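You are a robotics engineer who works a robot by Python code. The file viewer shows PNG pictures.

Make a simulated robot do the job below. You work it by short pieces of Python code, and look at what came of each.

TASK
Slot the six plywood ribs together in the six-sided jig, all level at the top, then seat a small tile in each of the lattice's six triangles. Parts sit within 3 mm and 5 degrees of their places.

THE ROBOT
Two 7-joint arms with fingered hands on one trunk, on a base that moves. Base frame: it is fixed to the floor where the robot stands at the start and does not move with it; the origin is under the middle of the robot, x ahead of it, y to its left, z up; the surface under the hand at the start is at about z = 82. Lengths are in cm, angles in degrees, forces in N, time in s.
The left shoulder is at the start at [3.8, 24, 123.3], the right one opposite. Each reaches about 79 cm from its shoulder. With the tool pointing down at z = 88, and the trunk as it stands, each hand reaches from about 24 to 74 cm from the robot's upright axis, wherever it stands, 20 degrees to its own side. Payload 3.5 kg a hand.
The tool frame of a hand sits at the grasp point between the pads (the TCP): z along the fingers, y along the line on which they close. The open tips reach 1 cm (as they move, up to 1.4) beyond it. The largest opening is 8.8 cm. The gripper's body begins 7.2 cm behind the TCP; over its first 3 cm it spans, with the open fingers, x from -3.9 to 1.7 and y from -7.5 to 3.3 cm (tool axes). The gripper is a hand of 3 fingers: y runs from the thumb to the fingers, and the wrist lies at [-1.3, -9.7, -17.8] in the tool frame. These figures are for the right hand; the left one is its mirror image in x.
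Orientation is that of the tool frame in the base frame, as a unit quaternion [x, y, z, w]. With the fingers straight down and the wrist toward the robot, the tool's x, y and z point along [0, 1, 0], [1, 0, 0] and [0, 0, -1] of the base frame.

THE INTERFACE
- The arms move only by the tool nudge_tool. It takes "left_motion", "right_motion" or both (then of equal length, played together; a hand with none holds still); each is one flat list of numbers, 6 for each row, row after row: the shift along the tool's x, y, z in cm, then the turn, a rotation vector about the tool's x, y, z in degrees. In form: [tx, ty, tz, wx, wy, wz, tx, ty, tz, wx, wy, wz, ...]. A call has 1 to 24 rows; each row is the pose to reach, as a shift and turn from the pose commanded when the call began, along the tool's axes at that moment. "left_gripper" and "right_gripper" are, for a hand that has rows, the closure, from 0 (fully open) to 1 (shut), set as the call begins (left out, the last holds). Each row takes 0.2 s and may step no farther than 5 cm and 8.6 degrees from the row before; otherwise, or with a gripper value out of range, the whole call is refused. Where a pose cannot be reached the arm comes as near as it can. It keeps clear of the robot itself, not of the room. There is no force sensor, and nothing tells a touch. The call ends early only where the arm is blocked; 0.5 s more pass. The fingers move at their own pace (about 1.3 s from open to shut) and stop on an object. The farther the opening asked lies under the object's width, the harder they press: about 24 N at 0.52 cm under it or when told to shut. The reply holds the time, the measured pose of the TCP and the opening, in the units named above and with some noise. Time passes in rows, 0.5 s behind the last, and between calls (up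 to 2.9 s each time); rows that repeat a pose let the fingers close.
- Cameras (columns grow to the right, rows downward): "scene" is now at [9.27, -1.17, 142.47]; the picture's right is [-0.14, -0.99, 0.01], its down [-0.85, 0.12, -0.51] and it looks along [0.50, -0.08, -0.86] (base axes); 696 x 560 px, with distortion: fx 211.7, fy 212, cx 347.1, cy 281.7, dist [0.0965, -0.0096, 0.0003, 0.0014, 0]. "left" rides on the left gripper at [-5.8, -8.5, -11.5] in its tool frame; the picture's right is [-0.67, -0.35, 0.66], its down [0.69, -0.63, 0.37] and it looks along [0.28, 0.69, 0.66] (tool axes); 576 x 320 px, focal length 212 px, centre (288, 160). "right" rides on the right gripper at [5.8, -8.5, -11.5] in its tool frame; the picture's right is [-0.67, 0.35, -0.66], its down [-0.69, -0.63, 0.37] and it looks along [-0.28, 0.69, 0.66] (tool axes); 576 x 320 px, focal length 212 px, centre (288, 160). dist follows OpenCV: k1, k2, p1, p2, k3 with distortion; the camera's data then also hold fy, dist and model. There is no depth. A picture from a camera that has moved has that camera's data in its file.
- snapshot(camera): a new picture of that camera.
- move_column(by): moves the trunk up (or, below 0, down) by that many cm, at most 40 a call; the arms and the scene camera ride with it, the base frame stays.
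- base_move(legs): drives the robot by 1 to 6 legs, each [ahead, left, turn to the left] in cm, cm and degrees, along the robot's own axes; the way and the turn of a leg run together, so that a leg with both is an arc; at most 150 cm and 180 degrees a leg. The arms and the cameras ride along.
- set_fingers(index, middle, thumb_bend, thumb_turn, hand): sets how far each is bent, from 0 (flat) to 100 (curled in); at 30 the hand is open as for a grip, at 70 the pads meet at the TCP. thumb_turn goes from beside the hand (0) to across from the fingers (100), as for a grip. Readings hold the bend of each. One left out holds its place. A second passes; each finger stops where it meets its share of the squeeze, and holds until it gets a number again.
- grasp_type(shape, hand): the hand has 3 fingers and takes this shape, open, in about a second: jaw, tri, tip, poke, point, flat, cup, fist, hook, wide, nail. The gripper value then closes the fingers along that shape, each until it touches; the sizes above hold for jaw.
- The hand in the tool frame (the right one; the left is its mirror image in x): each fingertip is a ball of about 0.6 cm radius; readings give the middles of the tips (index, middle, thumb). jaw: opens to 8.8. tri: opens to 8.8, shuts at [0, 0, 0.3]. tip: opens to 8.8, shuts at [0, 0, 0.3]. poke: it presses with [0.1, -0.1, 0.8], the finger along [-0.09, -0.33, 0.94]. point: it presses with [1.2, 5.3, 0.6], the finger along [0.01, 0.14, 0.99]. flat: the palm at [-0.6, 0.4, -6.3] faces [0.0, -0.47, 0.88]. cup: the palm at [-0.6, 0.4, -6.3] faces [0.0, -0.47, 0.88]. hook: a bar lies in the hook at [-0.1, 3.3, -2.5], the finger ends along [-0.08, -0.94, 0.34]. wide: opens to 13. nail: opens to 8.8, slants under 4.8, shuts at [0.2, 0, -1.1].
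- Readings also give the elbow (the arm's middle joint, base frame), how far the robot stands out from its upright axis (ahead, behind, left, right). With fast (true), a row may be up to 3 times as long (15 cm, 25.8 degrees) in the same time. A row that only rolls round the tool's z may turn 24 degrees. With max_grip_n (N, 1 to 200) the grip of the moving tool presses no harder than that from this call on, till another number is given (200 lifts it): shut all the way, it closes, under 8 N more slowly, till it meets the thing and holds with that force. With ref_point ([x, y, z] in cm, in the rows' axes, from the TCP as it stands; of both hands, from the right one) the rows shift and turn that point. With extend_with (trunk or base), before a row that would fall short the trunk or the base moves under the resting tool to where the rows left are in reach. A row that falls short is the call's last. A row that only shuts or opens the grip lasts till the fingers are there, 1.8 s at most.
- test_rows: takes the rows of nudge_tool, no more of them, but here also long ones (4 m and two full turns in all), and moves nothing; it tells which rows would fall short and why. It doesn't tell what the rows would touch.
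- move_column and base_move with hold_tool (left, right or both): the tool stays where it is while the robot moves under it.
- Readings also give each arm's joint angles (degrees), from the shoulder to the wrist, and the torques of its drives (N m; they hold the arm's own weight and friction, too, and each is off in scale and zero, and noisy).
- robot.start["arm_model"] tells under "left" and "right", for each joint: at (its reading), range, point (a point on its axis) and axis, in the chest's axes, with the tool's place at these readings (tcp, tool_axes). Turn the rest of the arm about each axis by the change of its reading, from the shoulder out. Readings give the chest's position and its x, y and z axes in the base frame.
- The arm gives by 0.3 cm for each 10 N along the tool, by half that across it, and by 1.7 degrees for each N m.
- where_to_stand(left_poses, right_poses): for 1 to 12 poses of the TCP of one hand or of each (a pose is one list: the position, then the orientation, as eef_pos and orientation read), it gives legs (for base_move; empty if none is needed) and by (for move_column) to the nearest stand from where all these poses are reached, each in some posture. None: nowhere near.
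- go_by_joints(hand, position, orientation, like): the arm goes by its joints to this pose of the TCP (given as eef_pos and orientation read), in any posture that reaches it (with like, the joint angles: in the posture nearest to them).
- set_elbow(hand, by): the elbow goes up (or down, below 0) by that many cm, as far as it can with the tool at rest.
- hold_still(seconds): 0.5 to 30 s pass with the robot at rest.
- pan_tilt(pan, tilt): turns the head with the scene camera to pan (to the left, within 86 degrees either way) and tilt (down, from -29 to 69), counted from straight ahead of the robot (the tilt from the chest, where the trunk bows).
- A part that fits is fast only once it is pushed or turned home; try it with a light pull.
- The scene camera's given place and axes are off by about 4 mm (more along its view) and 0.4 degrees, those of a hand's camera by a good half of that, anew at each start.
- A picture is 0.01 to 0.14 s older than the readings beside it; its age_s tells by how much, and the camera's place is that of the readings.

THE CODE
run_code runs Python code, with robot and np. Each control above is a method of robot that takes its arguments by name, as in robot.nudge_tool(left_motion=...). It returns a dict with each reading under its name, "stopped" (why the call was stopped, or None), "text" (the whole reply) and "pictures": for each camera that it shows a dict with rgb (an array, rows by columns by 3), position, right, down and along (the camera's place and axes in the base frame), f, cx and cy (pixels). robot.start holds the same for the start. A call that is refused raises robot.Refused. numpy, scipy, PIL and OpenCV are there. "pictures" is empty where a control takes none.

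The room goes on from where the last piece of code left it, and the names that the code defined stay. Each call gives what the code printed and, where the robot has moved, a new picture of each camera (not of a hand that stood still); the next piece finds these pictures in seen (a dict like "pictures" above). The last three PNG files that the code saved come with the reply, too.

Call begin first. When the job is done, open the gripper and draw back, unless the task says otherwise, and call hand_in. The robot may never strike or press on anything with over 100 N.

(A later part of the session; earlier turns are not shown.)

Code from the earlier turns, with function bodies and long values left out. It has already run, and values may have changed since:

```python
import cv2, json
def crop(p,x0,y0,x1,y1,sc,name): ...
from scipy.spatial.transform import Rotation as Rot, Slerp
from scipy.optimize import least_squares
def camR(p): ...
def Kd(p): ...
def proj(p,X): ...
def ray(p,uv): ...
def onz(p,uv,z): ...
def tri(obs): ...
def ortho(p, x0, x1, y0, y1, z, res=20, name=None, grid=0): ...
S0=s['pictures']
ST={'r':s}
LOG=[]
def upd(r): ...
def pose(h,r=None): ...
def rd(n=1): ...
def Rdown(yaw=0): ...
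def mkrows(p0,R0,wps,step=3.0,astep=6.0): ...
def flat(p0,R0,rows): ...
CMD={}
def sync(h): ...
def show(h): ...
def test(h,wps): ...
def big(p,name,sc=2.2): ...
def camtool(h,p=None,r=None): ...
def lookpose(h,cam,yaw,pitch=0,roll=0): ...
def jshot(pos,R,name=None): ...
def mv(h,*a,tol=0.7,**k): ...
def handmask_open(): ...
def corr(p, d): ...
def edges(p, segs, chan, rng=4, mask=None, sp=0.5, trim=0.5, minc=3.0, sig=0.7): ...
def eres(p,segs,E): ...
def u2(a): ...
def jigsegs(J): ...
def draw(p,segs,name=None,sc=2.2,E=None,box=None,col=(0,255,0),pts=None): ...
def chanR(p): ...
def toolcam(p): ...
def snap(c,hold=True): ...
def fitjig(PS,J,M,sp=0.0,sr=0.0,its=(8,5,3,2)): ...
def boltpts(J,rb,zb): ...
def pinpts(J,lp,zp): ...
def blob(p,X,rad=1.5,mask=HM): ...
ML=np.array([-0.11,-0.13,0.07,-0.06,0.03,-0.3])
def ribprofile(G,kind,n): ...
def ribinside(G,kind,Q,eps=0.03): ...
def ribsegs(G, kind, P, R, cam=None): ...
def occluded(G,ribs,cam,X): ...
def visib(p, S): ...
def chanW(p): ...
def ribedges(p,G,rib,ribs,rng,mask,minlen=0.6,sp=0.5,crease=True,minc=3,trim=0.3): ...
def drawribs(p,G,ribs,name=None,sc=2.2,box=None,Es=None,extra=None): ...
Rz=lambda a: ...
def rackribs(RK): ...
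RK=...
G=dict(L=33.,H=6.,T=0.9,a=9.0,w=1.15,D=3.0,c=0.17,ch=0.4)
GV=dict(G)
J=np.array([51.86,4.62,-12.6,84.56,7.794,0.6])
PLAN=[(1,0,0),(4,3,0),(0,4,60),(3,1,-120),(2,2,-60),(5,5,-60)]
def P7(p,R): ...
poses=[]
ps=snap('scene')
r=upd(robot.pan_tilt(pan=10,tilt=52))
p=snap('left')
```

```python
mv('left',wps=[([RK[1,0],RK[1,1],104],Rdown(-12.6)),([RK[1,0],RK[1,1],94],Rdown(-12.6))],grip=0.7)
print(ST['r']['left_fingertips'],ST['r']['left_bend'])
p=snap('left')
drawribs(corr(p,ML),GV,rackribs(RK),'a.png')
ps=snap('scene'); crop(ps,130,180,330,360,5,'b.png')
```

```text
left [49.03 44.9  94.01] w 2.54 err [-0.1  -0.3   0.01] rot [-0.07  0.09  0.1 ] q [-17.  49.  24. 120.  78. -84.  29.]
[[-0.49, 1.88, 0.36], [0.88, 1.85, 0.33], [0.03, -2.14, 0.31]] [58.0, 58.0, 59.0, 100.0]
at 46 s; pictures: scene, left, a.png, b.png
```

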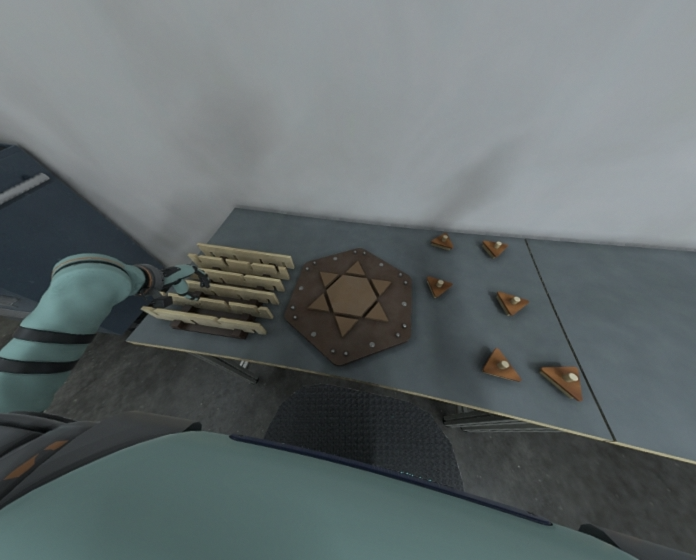

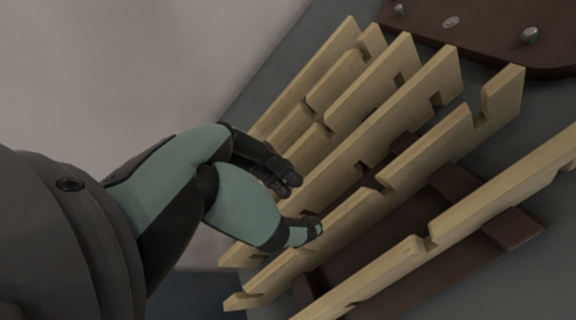

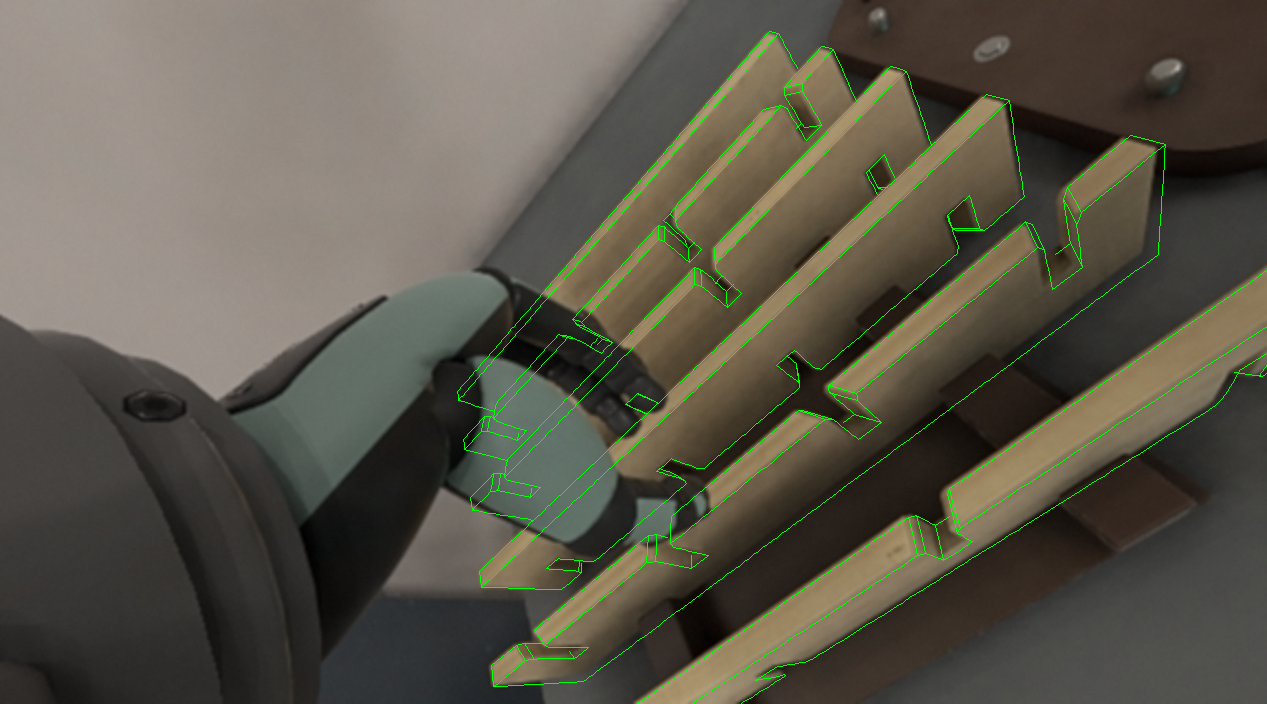

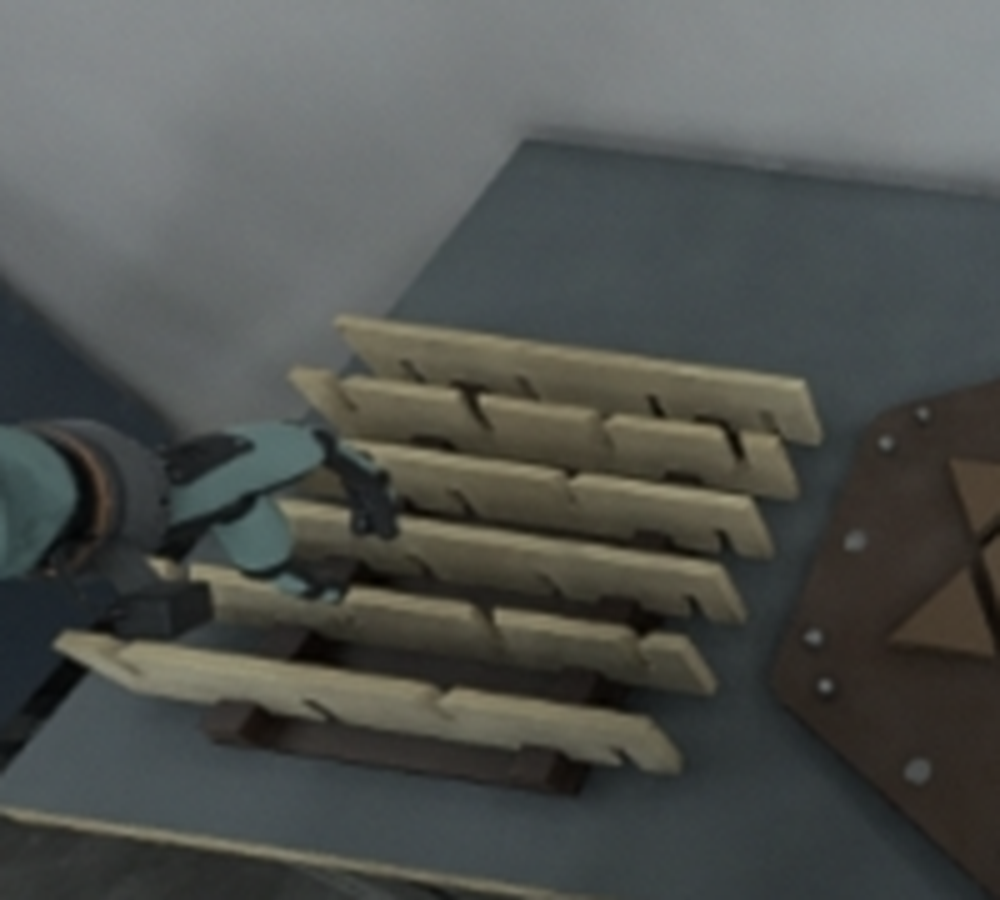

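```python
RK[:,4]=0
def polymask(P,k=2.2):
    m=np.zeros((320,576),np.uint8); cv2.fillPoly(m,[(np.array(P)/k).round().astype(np.int32)],1); return m>0
HMC=polymask([(0,305),(120,345),(230,390),(370,288),(480,258),(530,278),(620,335),(680,395),(700,440),(722,480),(715,530),(650,555),(570,570),(440,505),(335,660),(330,704),(0,704)])
cs=[camtool('left',p,p['read']) for p in LOG if p['cam']=='left' and 'left_eef_pos' in p['read']]
CT={'left':(np.array([-5.83,-8.58,-11.49]),Rot.from_matrix([c[1] for c in cs]).mean().as_matrix())}
MM={'left':ML}
def toolfromcam(q):
    # q: corrected picture -> tool pose
    h=q['cam']; c,Cm=CT[h]; M=MM[h]
    c2=c+Cm.T@M[:3]; C2=(Cm.T@Rot.from_rotvec(np.radians(M[3:])).as_matrix()).T
    R=Rot.from_matrix(camR(q).T@C2); return q['position']-R.apply(c2),R
INRACK=set(range(6)); PLACED={}
def world(): return [r for i,r in enumerate(rackribs(RK)) if i in INRACK]+list(PLACED.values())
def segpts(S,E):
    A=np.array([s[0] for s in S]);B=np.array([s[1] for s in S]); i=E[:,0].astype(int); return A[i]+E[:,1:2]*(B[i]-A[i])
def locate(p,mask,held=None,ribs=None,jig=True,its=(4,2.5,1.5),D0=None,occ=None,sig=(.15,.25)):
    ribs=world() if ribs is None else ribs; allr=(world() if occ is None else occ)+([held] if held else [])
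    p0=corr(p,MM[p['cam']]); D=np.zeros(6) if D0 is None else D0
    for rng in its:
        q=corr(p0,D); Xs=[];Es=[]
        if jig:
            S=jigsegs(J); E=edges(q,S,chanR(p),rng,mask)
            if len(E):
                X=segpts(S,E); ok=~occluded(GBIG,allr,q['position'],X); Xs.append(X[ok]); Es.append(E[ok])
        for rb_ in ribs:
            E=ribedges(q,GV,rb_,allr,rng,mask,sp=0.7)
            if len(E):
                X=segpts(ribsegs(GV,*rb_),E); ok=~occluded(GBIG,[held],q['position'],X) if held else np.ones(len(E),bool)
                Xs.append(X[ok]); Es.append(E[ok])
        X=np.concatenate(Xs);E=np.concatenate(Es)
        f=lambda d:np.r_[((proj(corr(p0,d),X)-E[:,2:4])*E[:,4:6]).sum(1)/0.4,d/np.array([sig[0]]*3+[sig[1]]*3)]
        o=least_squares(f,D,loss='cauchy' if rng<3 else 'soft_l1'); D=o.x
    q=corr(p0,D); q['E']=E; q['D']=D; q['res']=np.median(abs(o.fun[:-6]))*0.4
    return q
GBIG=dict(G); GBIG.update(T=1.15,L=33.3,w=0.8)
def report(q):
    h=q['cam']; P,R=toolfromcam(q); Pr,Rr=pose(h,q['read'])
    print('n',len(q['E']),'res %.2f'%q['res'],'D',q['D'],'| tool',P,'vs read',P-Pr,(R*Rr.inv()).as_rotvec(degrees=True),'vs cmd',P-CMD[h][0],(R*CMD[h][1].inv()).as_rotvec(degrees=True)); return P,R
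q=locate(p,HMC); report(q)
tips=np.array(ST['r']['left_fingertips']); P,R=toolfromcam(q)
draw(q,[],'a.png',8,None,(240,140,360,270),pts=R.apply(tips)+P)
def correct(h,Pnow,Rnow,Pt,Rt):
    # command that takes a body (now at Pnow,Rnow, fixed to the tool) to Pt,Rt
    dR=Rt*Rnow.inv(); Pc,Rc=CMD[h]; return Pt+dR.apply(Pc-Pnow),dR*Rc
mv('left',*correct('left',P,R,np.r_[RK[1,:2],90.5],Rdown(-12.6)))
p=snap('left'); q=locate(p,HMC); report(q)
```

```text
n 592 res 0.15 D [ 0.02 -0.05 -0.17 -0.03  0.05  0.05] | tool [49.06 45.05 94.16] vs read [0.03 0.15 0.15] [-0.01  0.1  -0.04] vs cmd [-0.07 -0.14  0.16] [-0.08  0.19  0.06]
left [49.12 45.18 90.5 ] w 2.54 err [-0.08 -0.16  0.16] rot [ 0.29 -0.1   0.16] q [-16.  44.  22. 117.  72. -80.  23.]
n 516 res 0.15 D [-0.07  0.04 -0.19 -0.06  0.16  0.05] | tool [49.17 45.15 90.53] vs read [ 0.06 -0.01  0.01] [ 0.    0.01 -0.04] vs cmd [-0.03 -0.19  0.19] [ 0.29 -0.09  0.12]
at 47 s; pictures: scene, left, a.png
```

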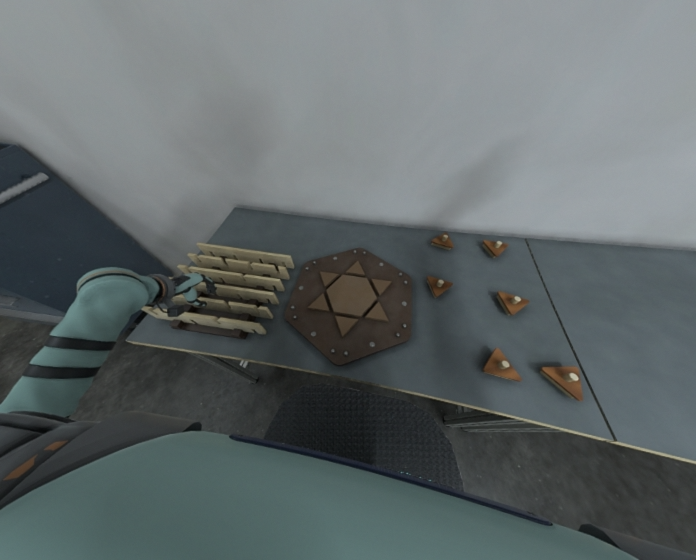

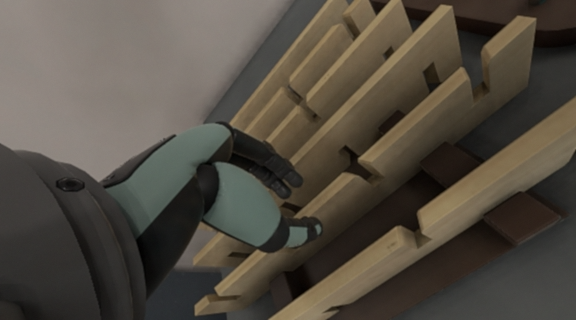

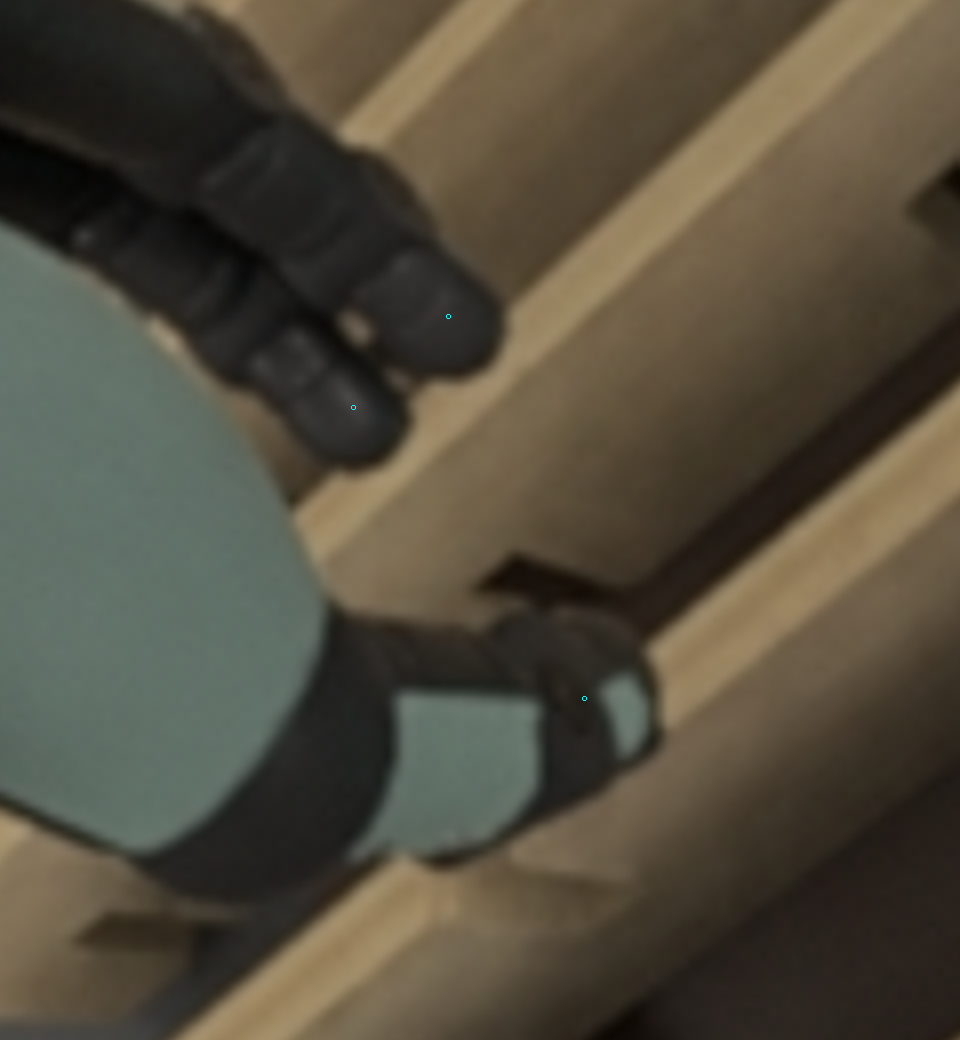

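```python
P,R=toolfromcam(q)
mv('left',*correct('left',P,R,np.r_[RK[1,:2],87.6],Rdown(-12.6)),step=1.0)
p=snap('left'); q=locate(p,HMC); report(q)
drawribs(q,GV,world(),'a.png',4,(200,60,500,320))
ps=snap('scene'); crop(ps,130,220,300,360,6,'b.png')
```

```text
left [49.02 45.32 87.42] w 2.54 err [-0.14 -0.07  0.01] rot [ 0.1  -0.4   0.22] q [-16.  41.  20. 114.  69. -76.  18.]
n 393 res 0.15 D [-0.03 -0.03 -0.11 -0.01  0.02  0.14] | tool [49.12 45.21 87.56] vs read [ 0.1  -0.1   0.11] [ 0.07  0.11 -0.04] vs cmd [-0.04 -0.18  0.15] [ 0.17 -0.29  0.18]
at 49 s; pictures: scene, left, a.png, b.png
```

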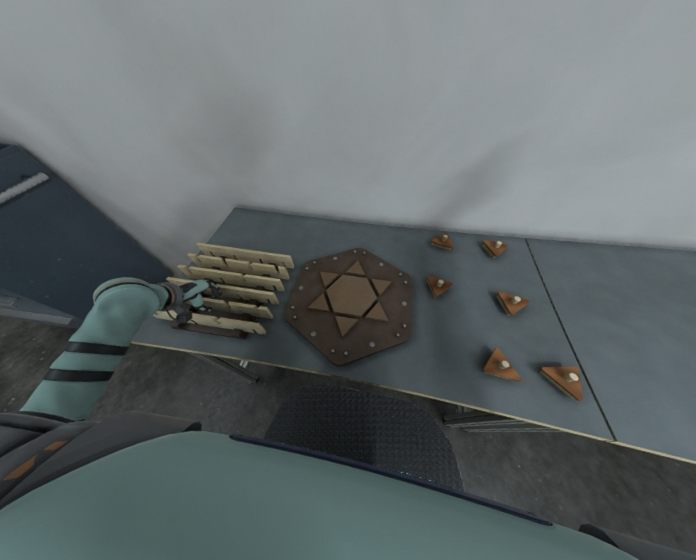

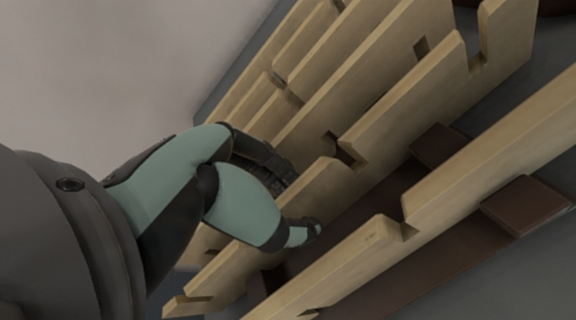

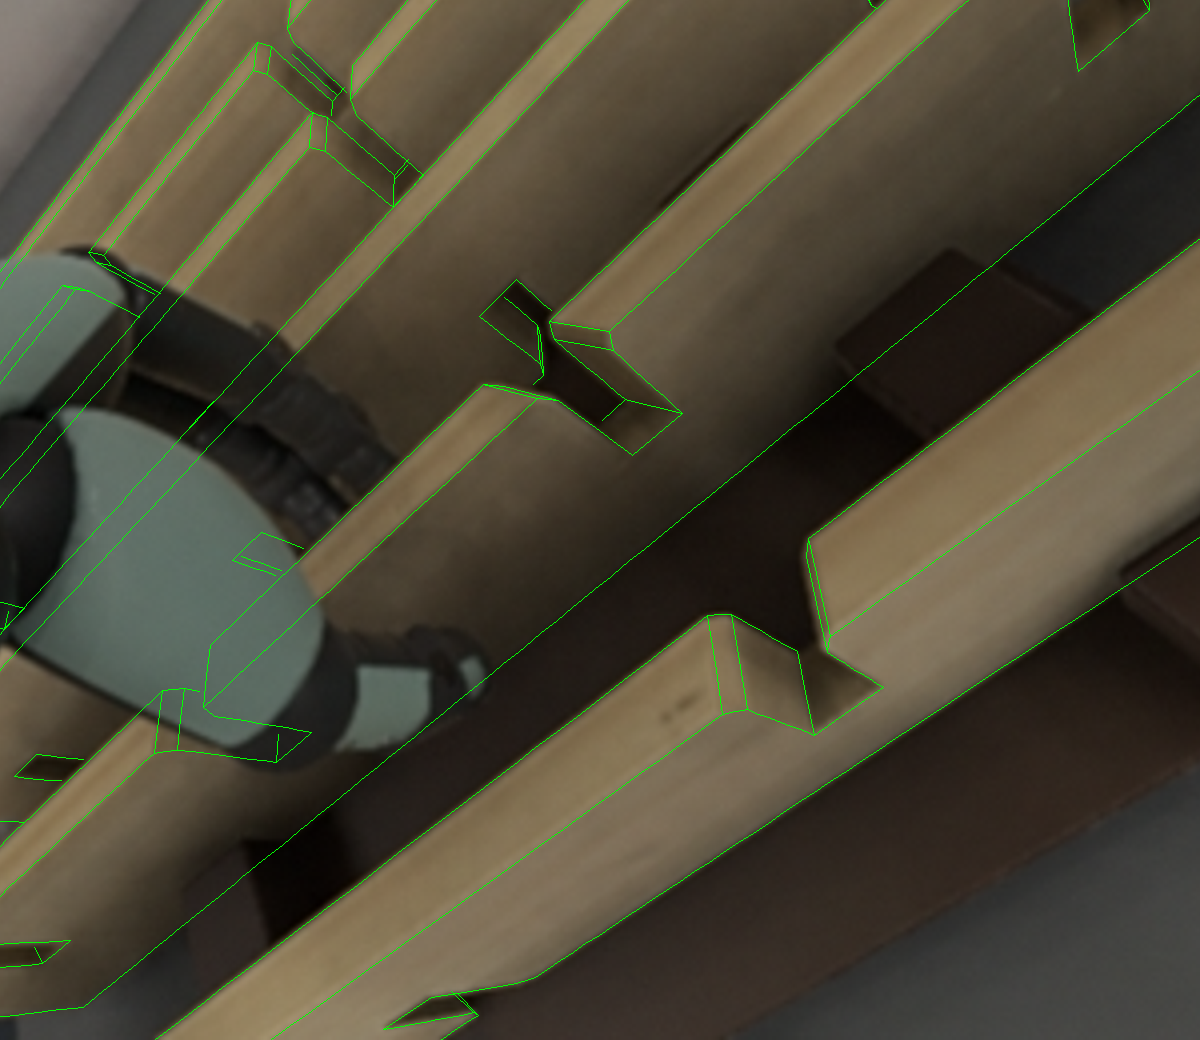

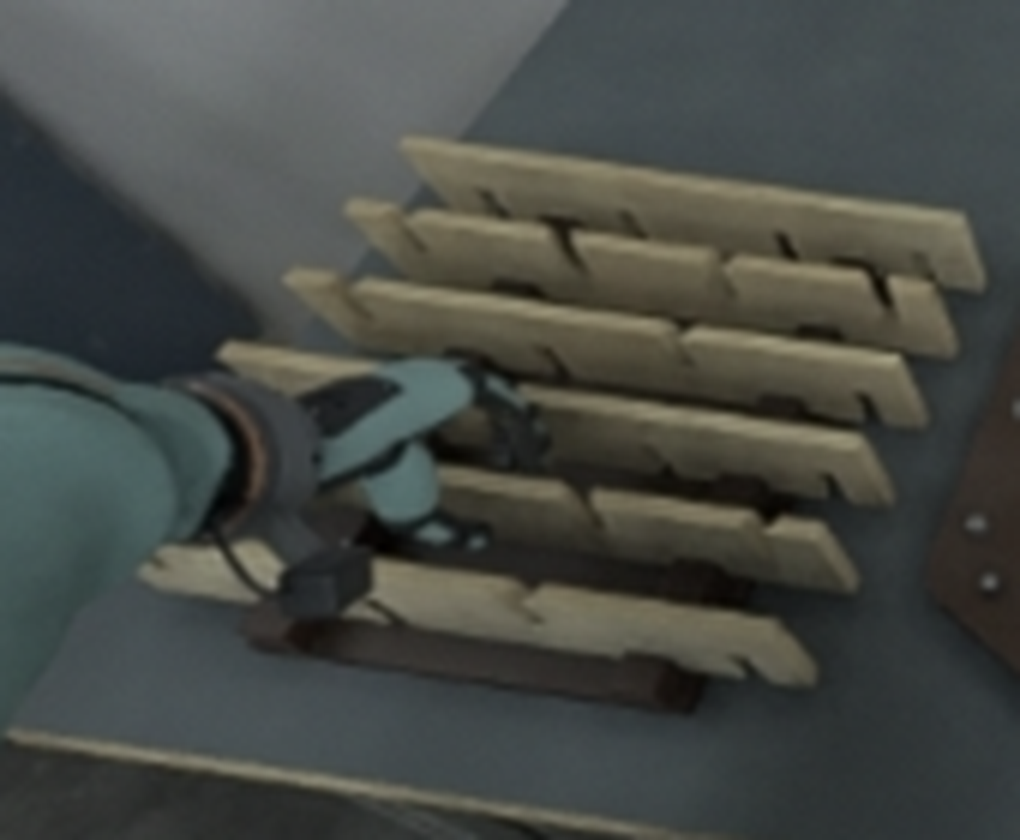

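```python
def fitrib(q,rib,mask,its=(4,2.5,1.5),others=None,sig=(.3,1.5)):
    kind,P,R=rib; others=world() if others is None else others; x=np.zeros(6)
    ap=lambda x:(kind,P+R.apply(x[:3]),R*Rot.from_rotvec(np.radians(x[3:])))
    S0_=ribsegs(GV,kind,np.zeros(3),Rot.identity())
    for rng in its:
        rb_=ap(x); E=ribedges(q,GV,rb_,others+[rb_],rng,mask,sp=0.4,minlen=0.5,trim=0.25,minc=2)
        Xl=segpts(S0_,E)
        def f(x):
            _,P_,R_=ap(x); return np.r_[((proj(q,R_.apply(Xl)+P_)-E[:,2:4])*E[:,4:6]).sum(1)/0.4,x/np.array([sig[0]]*3+[sig[1]]*3)]
        o=least_squares(f,x,loss='cauchy' if rng<3 else 'soft_l1'); x=o.x
    sd=np.sqrt(np.diag(np.linalg.inv(o.jac.T@o.jac)))
    return ap(x),dict(E=E,res=np.median(abs(o.fun[:-6]))*0.4,x=x,sd=sd)
def intool(q,rib):
    P,R=toolfromcam(q); return (rib[0],R.inv().apply(rib[1]-P),R.inv()*rib[2])
def fromtool(q,ht):
    P,R=toolfromcam(q); return (ht[0],P+R.apply(ht[1]),R*ht[2])
def ribdiff(rib,tg):
    # rib relative to target, in target axes (n,u,up)
    return tg[2].inv().apply(rib[1]-tg[1]),(tg[2].inv()*rib[2]).as_rotvec(degrees=True)
mv('left',grip=0.82,hold=2)
mv('left',grip=1.0,hold=4)
print(ST['r']['left_fingertips'],ST['r']['left_bend'])
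cur=1; INRACK.discard(cur); rib0=rackribs(RK)[cur]
p=snap('left'); q=locate(p,HMC,held=rib0); report(q)
rib,inf=fitrib(q,rib0,HMC); print(inf['res'],len(inf['E']),inf['x'],inf['sd'])
HT=intool(q,rib); print(HT[1],HT[2].as_rotvec(degrees=True))
drawribs(q,GV,world()+[rib],'a.png',3,(150,0,576,320),[inf['E']])
```

```text
left [49.01 45.32 87.45] w 1.5 err [-0.15 -0.07  0.04] rot [ 0.1  -0.4   0.22] q [-16.  41.  20. 114.  69. -76.  18.]
left [49.03 45.31 87.44] w 0.81 err [-0.13 -0.08  0.03] rot [ 0.1  -0.4   0.22] q [-16.  41.  20. 114.  69. -76.  18.]
[[-0.49, 0.8, 0.31], [0.86, 0.95, 0.2], [0.01, -0.72, 0.08]] [69.0, 68.0, 67.0, 100.0]
n 268 res 0.12 D [-0.03 -0.02 -0.11 -0.02  0.02  0.12] | tool [49.13 45.21 87.56] vs read [ 0.1  -0.1   0.12] [ 0.06  0.09 -0.  ] vs cmd [-0.03 -0.18  0.15] [ 0.15 -0.31  0.21]
0.18514829316192924 234 [ 0.08  0.02  0.06 -0.04  1.81  0.01] [0.01 0.01 0.01 0.04 0.08 0.03]
[ 0.01  0.1  -1.3 ] [-126.1  -126.33   -2.2 ]
at 53 s; pictures: scene, left, a.png
```

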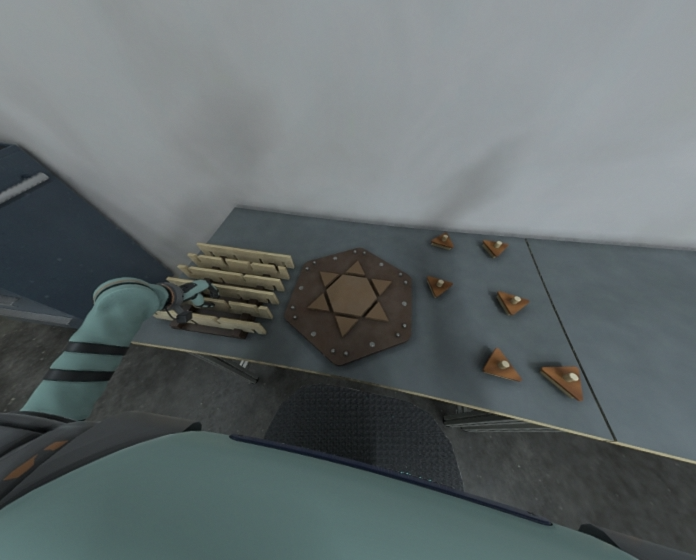

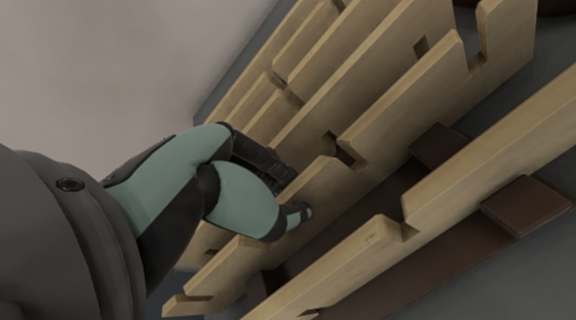

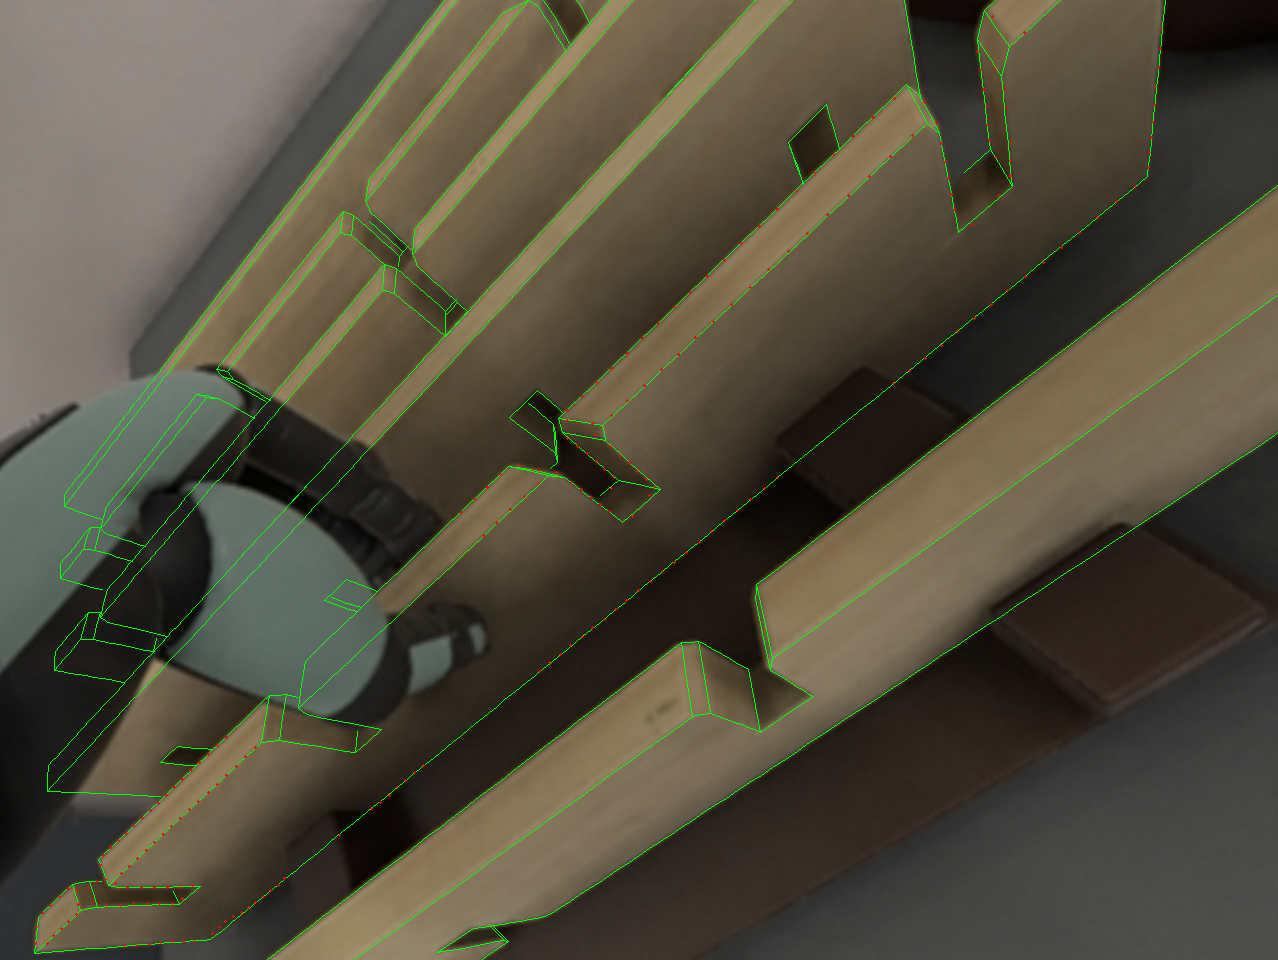

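```python
def up(h,dz,step=1.0,**k):
    P,R=CMD[h]; return mv(h,P+[0,0,dz],R,step=step,**k)
def look(tg=None,name=None,its=(4,2.5,1.5),jig=True,mask=None,box=(150,0,576,320),sc=3):
    global HT
    mask=HMC if mask is None else mask
    p=snap('left'); q0=corr(p,ML); rib=fromtool(q0,HT)
    rib,inf=fitrib(q0,rib,mask,its=its); HT0=HT; HT=intool(q0,rib)
    q=locate(p,mask,held=rib,jig=jig); rib=fromtool(q,HT); report(q)
    print('in hand',HT[1],'change',ribdiff(HT,HT0),'res %.2f n %d'%(inf['res'],len(inf['E'])))
    if tg: print('rib-target',*ribdiff(rib,tg))
    if name: drawribs(q,GV,world()+[rib],name,sc,box,[inf['E'],q['E']],extra=jigsegs(J) if jig else None)
    return q,rib
up('left',2,step=0.4); up('left',7,step=1.5)
q,rib=look(rib0,'a.png',its=(8,5,2.5,1.5))
```

```text
left [49.06 45.29 89.3 ] w 0.76 err [-0.1  -0.1  -0.11] rot [ 0.1  -0.4   0.22] q [-16.  43.  21. 116.  71. -79.  21.]
left [48.95 45.3  96.51] w 0.78 err [-0.21 -0.09  0.1 ] rot [ 0.1  -0.4   0.22] q [-17.  52.  27. 122.  81. -86.  31.]
n 312 res 0.13 D [ 0.05 -0.07 -0.14  0.08  0.03  0.07] | tool [49.05 45.3  96.53] vs read [0.1  0.   0.06] [ 0.16  0.07 -0.  ] vs cmd [-0.11 -0.09  0.12] [ 0.26 -0.33  0.21]
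in hand [ 0.02  0.1  -1.26] change (array([ 0.  ,  0.01, -0.04]), array([0.42, 0.82, 0.27])) res 0.16 n 244
rib-target [-0.01  0.1   8.99] [0.49 2.63 0.29]
at 56 s; pictures: scene, left, a.png
```

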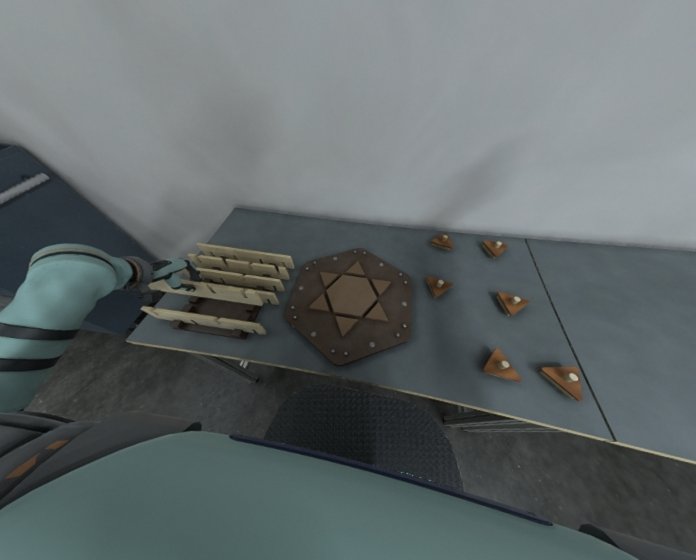

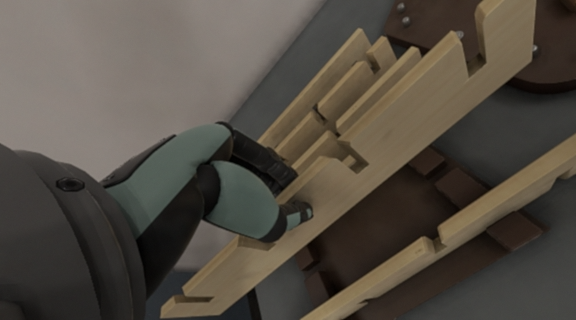

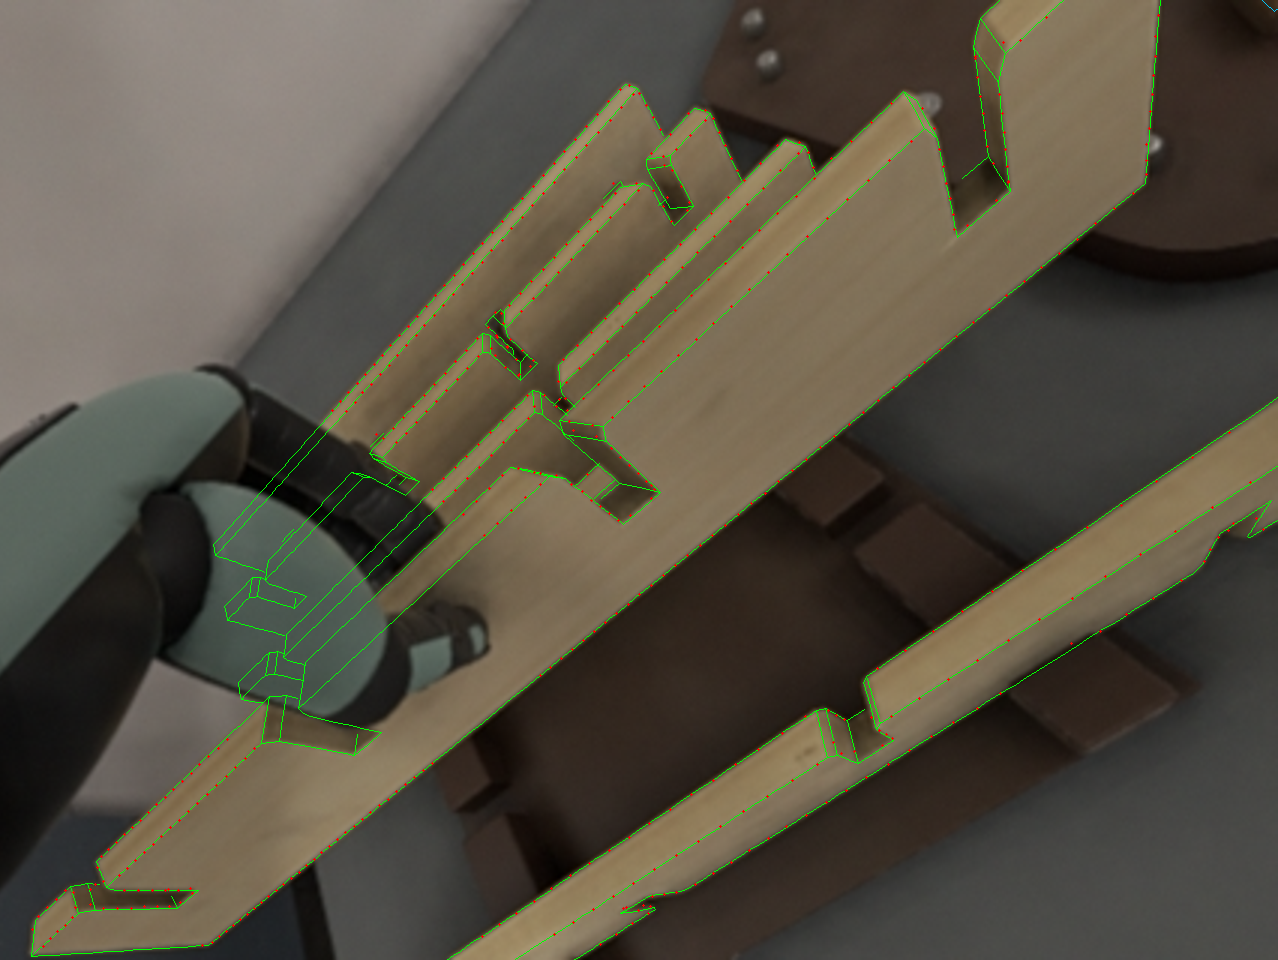

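```python
ZT=89.52
def target(k,kind,dz=0,dn=0,du=0):
    a=J[2]+60*k; return (kind,np.r_[J[:2],ZT+dz]+(J[4]+dn)*u2(a)+du*u2(a+90),Rz(a))
def goto(rib,tg,**k): 
    return mv('left',*correct('left',rib[1],rib[2],tg[1],tg[2]),**k)
tg=target(0,'up')
w1=correct('left',rib[1],rib[2],*target(0,'up',9)[1:]); w2=correct('left',rib[1],rib[2],*target(0,'up',3.5)[1:])
mv('left',wps=[w1],step=2.5); mv('left',wps=[w2],step=1.5)
q,rib=look(tg,'a.png')
```

```text
left [59.61  2.79 97.06] w 0.76 err [ 0.07 -0.2  -0.08] rot [ 0.36  0.11 -0.08] q [  44.   18.  -32.  100.   48. -112.   81.]
left [59.54  2.72 91.56] w 0.76 err [-0.   -0.27 -0.08] rot [ 0.33 -0.21 -0.08] q [  40.   19.  -36.   95.   40. -100.   78.]
n 104 res 0.10 D [ 0.03  0.14  0.12  0.09 -0.02  0.03] | tool [59.68  2.86 91.54] vs read [ 0.15  0.13 -0.03] [-0.05 -0.24  0.02] vs cmd [ 0.14 -0.13 -0.1 ] [ 0.32 -0.12 -0.15]
in hand [ 0.01  0.09 -1.26] change (array([-0.01, -0.01, -0.  ]), array([ 1.29,  0.08, -0.49])) res 0.11 n 259
rib-target [0.25 0.   3.28] [ 1.32  0.28 -0.87]
at 62 s; pictures: scene, left, a.png
```

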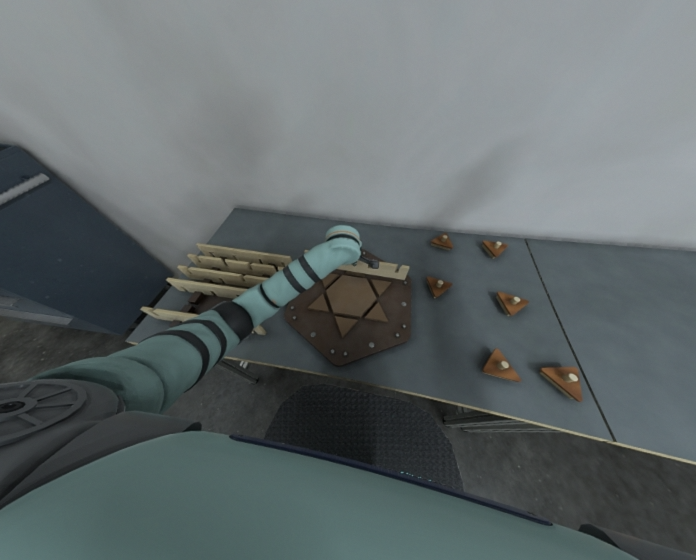

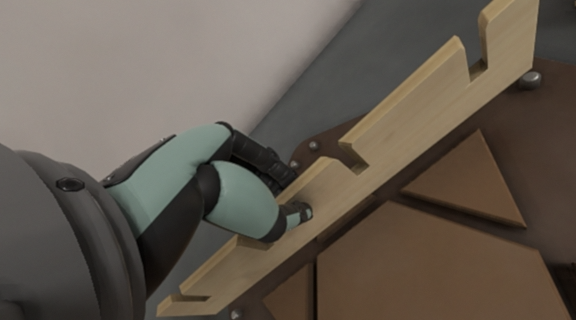

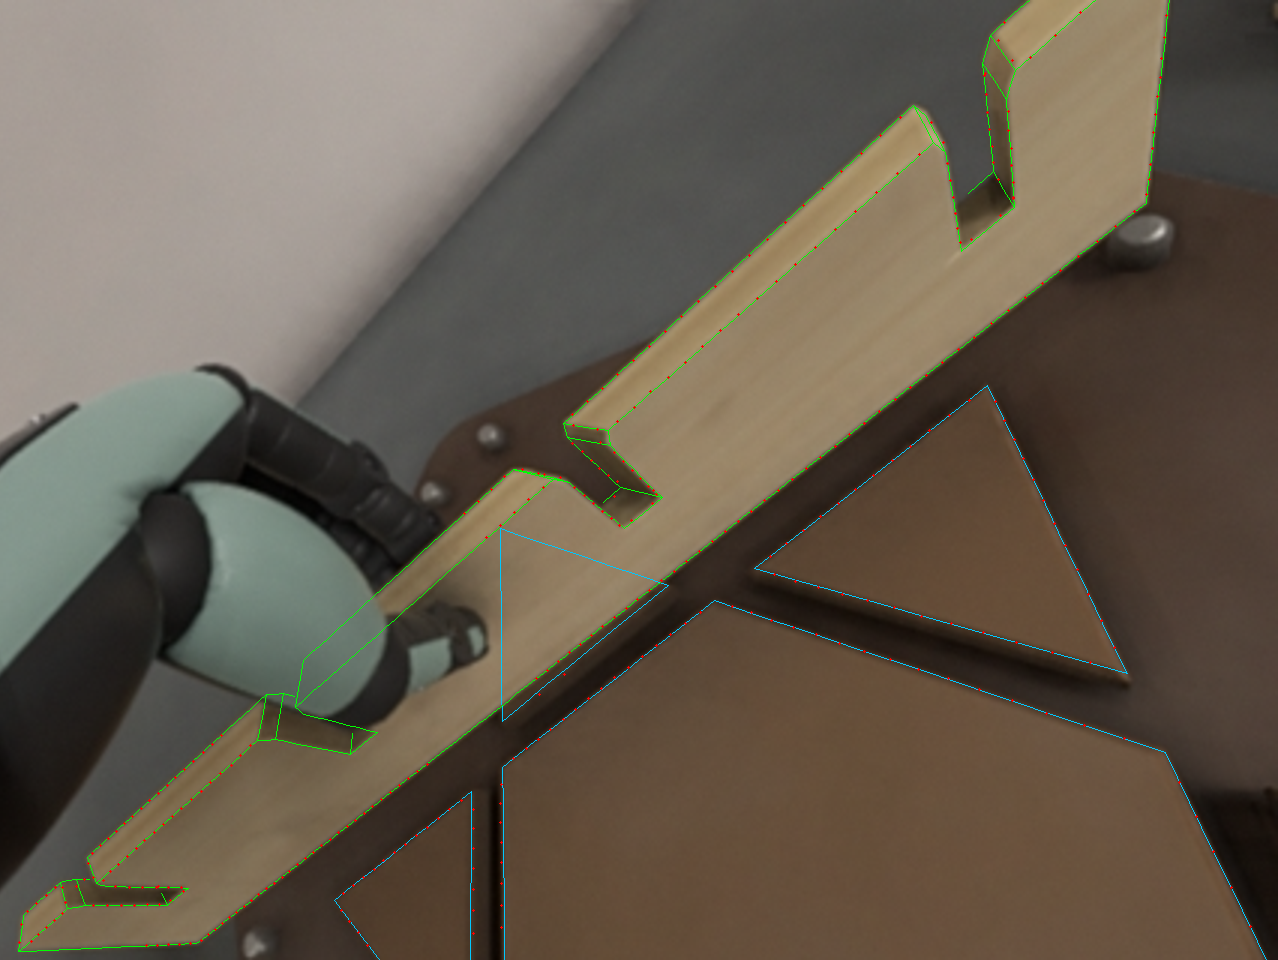

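```python
goto(rib,target(0,'up',1.7),step=0.5)
q,rib=look(tg)
goto(rib,target(0,'up',1.4),step=0.5)
q,rib=look(tg,'a.png')
```

```text
left [59.23  2.78 90.1 ] w 0.78 err [-0.06 -0.23  0.04] rot [ 0.21 -0.04 -0.08] q [ 39.  20. -38.  95.  38. -96.  80.]
n 98 res 0.15 D [ 0.05  0.07  0.08  0.28 -0.34 -0.07] | tool [59.45  2.91 89.98] vs read [ 0.23  0.14 -0.14] [-0.04 -0.48 -0.05] vs cmd [ 0.15 -0.1  -0.08] [ 0.17 -0.52 -0.14]
in hand [ 0.01  0.09 -1.25] change (array([ 0.  ,  0.  , -0.01]), array([ 0.02,  0.05, -0.14])) res 0.12 n 266
rib-target [0.   0.04 1.71] [-0.04 -0.37 -0.13]
left [59.22  2.79 89.7 ] w 0.78 err [-0.05 -0.19 -0.05] rot [0.22 0.17 0.19] q [ 39.  19. -38.  94.  38. -96.  80.]
n 96 res 0.13 D [ 0.02  0.04  0.19  0.07 -0.15  0.19] | tool [59.44  2.82 89.63] vs read [ 0.22 -0.   -0.07] [-0.03 -0.16 -0.07] vs cmd [ 0.16 -0.16 -0.12] [ 0.34 -0.01  0.13]
in hand [ 0.01  0.1  -1.24] change (array([ 0.  , -0.  , -0.01]), array([ 0.  , -0.03, -0.04])) res 0.11 n 265
rib-target [ 0.04 -0.06  1.35] [0.06 0.51 0.22]
at 64 s; pictures: scene, left, a.png
```

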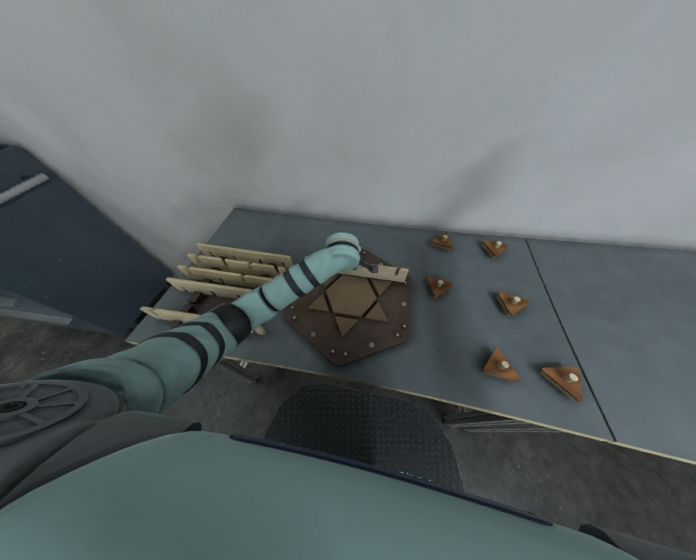

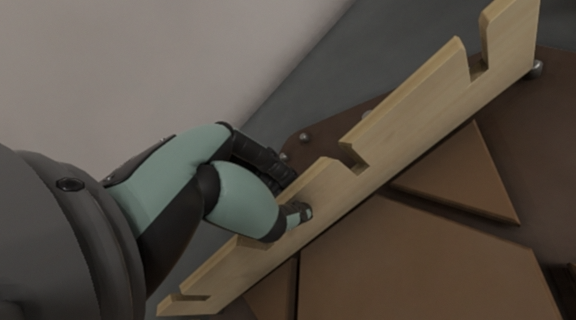

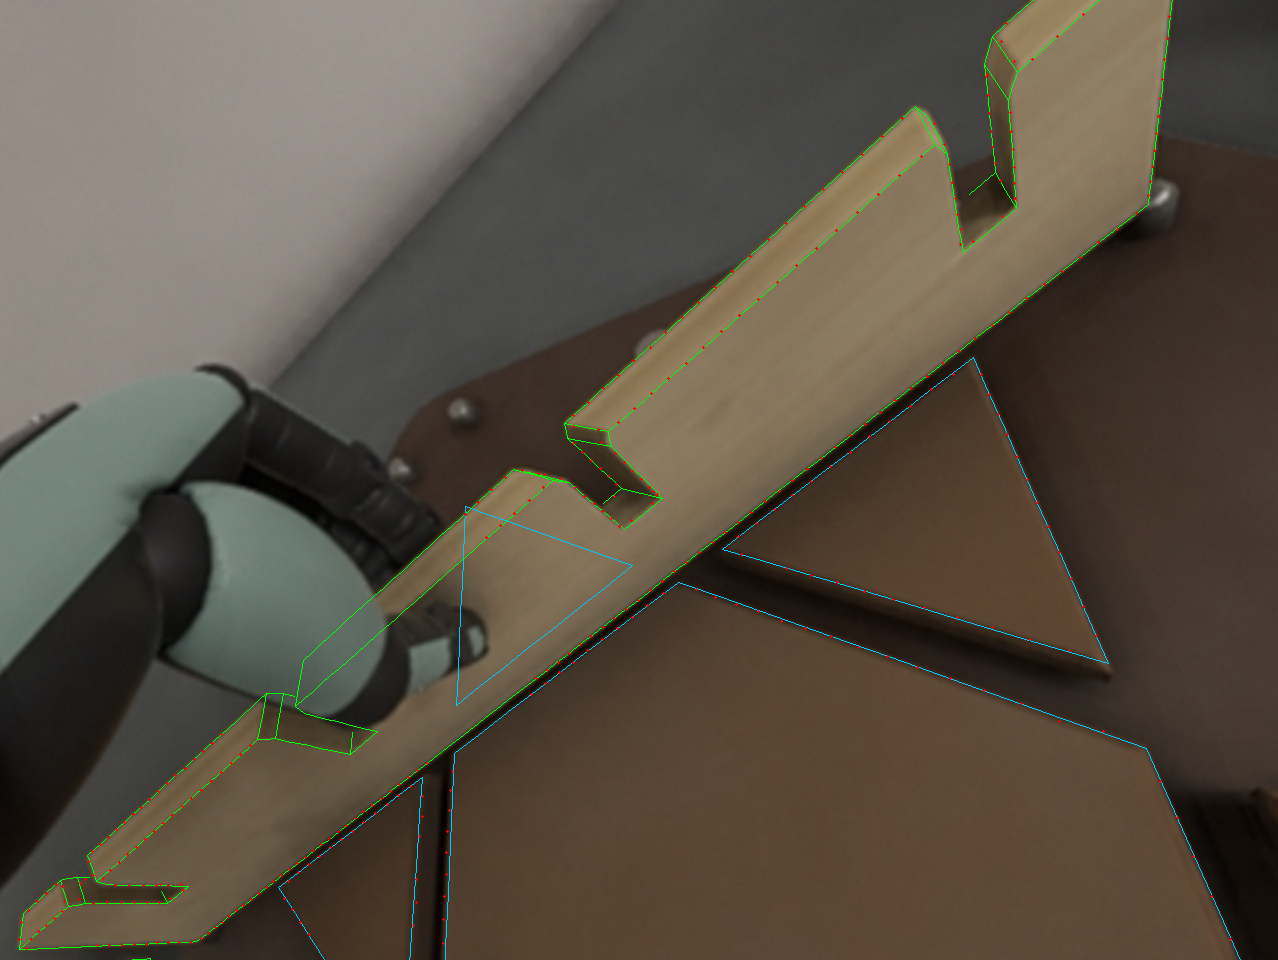

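```python
def shift(rib,tg,frac=1.0,**k):
    # translation only, for the rib's lower middle
    lo=np.array([0,0,-5.]); d=(tg[1]+tg[2].apply(lo))-(rib[1]+rib[2].apply(lo)); d[:2]*=frac
    P,R=CMD['left']; return mv('left',P+d,R,**k)
shift(rib,target(0,'up',0.7),step=0.2)
q,rib=look(tg)
shift(rib,target(0,'up',0.2),step=0.2)
q,rib=look(tg,'a.png')
print(ST['r']['left_joint torques'])
```

```text
left [59.23  2.86 89.19] w 0.78 err [-0.06 -0.17  0.1 ] rot [0.12 0.1  0.26] q [ 39.  19. -38.  93.  37. -95.  80.]
n 65 res 0.10 D [ 0.46  0.03  0.14  0.2  -0.95  0.37] | tool [59.35  2.82 88.92] vs read [ 0.13 -0.04 -0.27] [ 0.62 -0.85  0.04] vs cmd [ 0.05 -0.21 -0.17] [ 0.82 -0.84  0.23]
in hand [ 0.01  0.04 -1.29] change (array([-0.06,  0.  ,  0.04]), array([ 0.17, -1.77, -0.28])) res 0.18 n 266
rib-target [-0.13 -0.09  0.69] [ 0.88 -1.97  0.04]
left [59.29  2.79 88.59] w 0.78 err [ 0.04 -0.26 -0.01] rot [0.2  0.01 0.19] q [ 38.  19. -39.  93.  37. -94.  80.]
n 65 res 0.11 D [ 0.42  0.07  0.15  0.1  -0.88  0.39] | tool [59.35  2.8  88.43] vs read [ 0.07  0.01 -0.16] [ 0.61 -0.73  0.03] vs cmd [ 0.1  -0.25 -0.17] [ 0.81 -0.72  0.22]
in hand [-0.01 -0.01 -1.35] change (array([-0.05, -0.02,  0.06]), array([-0.06, -2.96, -0.06])) res 0.28 n 232
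rib-target [-0.17 -0.13  0.26] [ 0.79 -4.82 -0.05]
[13.35, -0.6, 3.13, 4.68, -0.33, 0.14, 0.1]
at 67 s; pictures: scene, left, a.png
```

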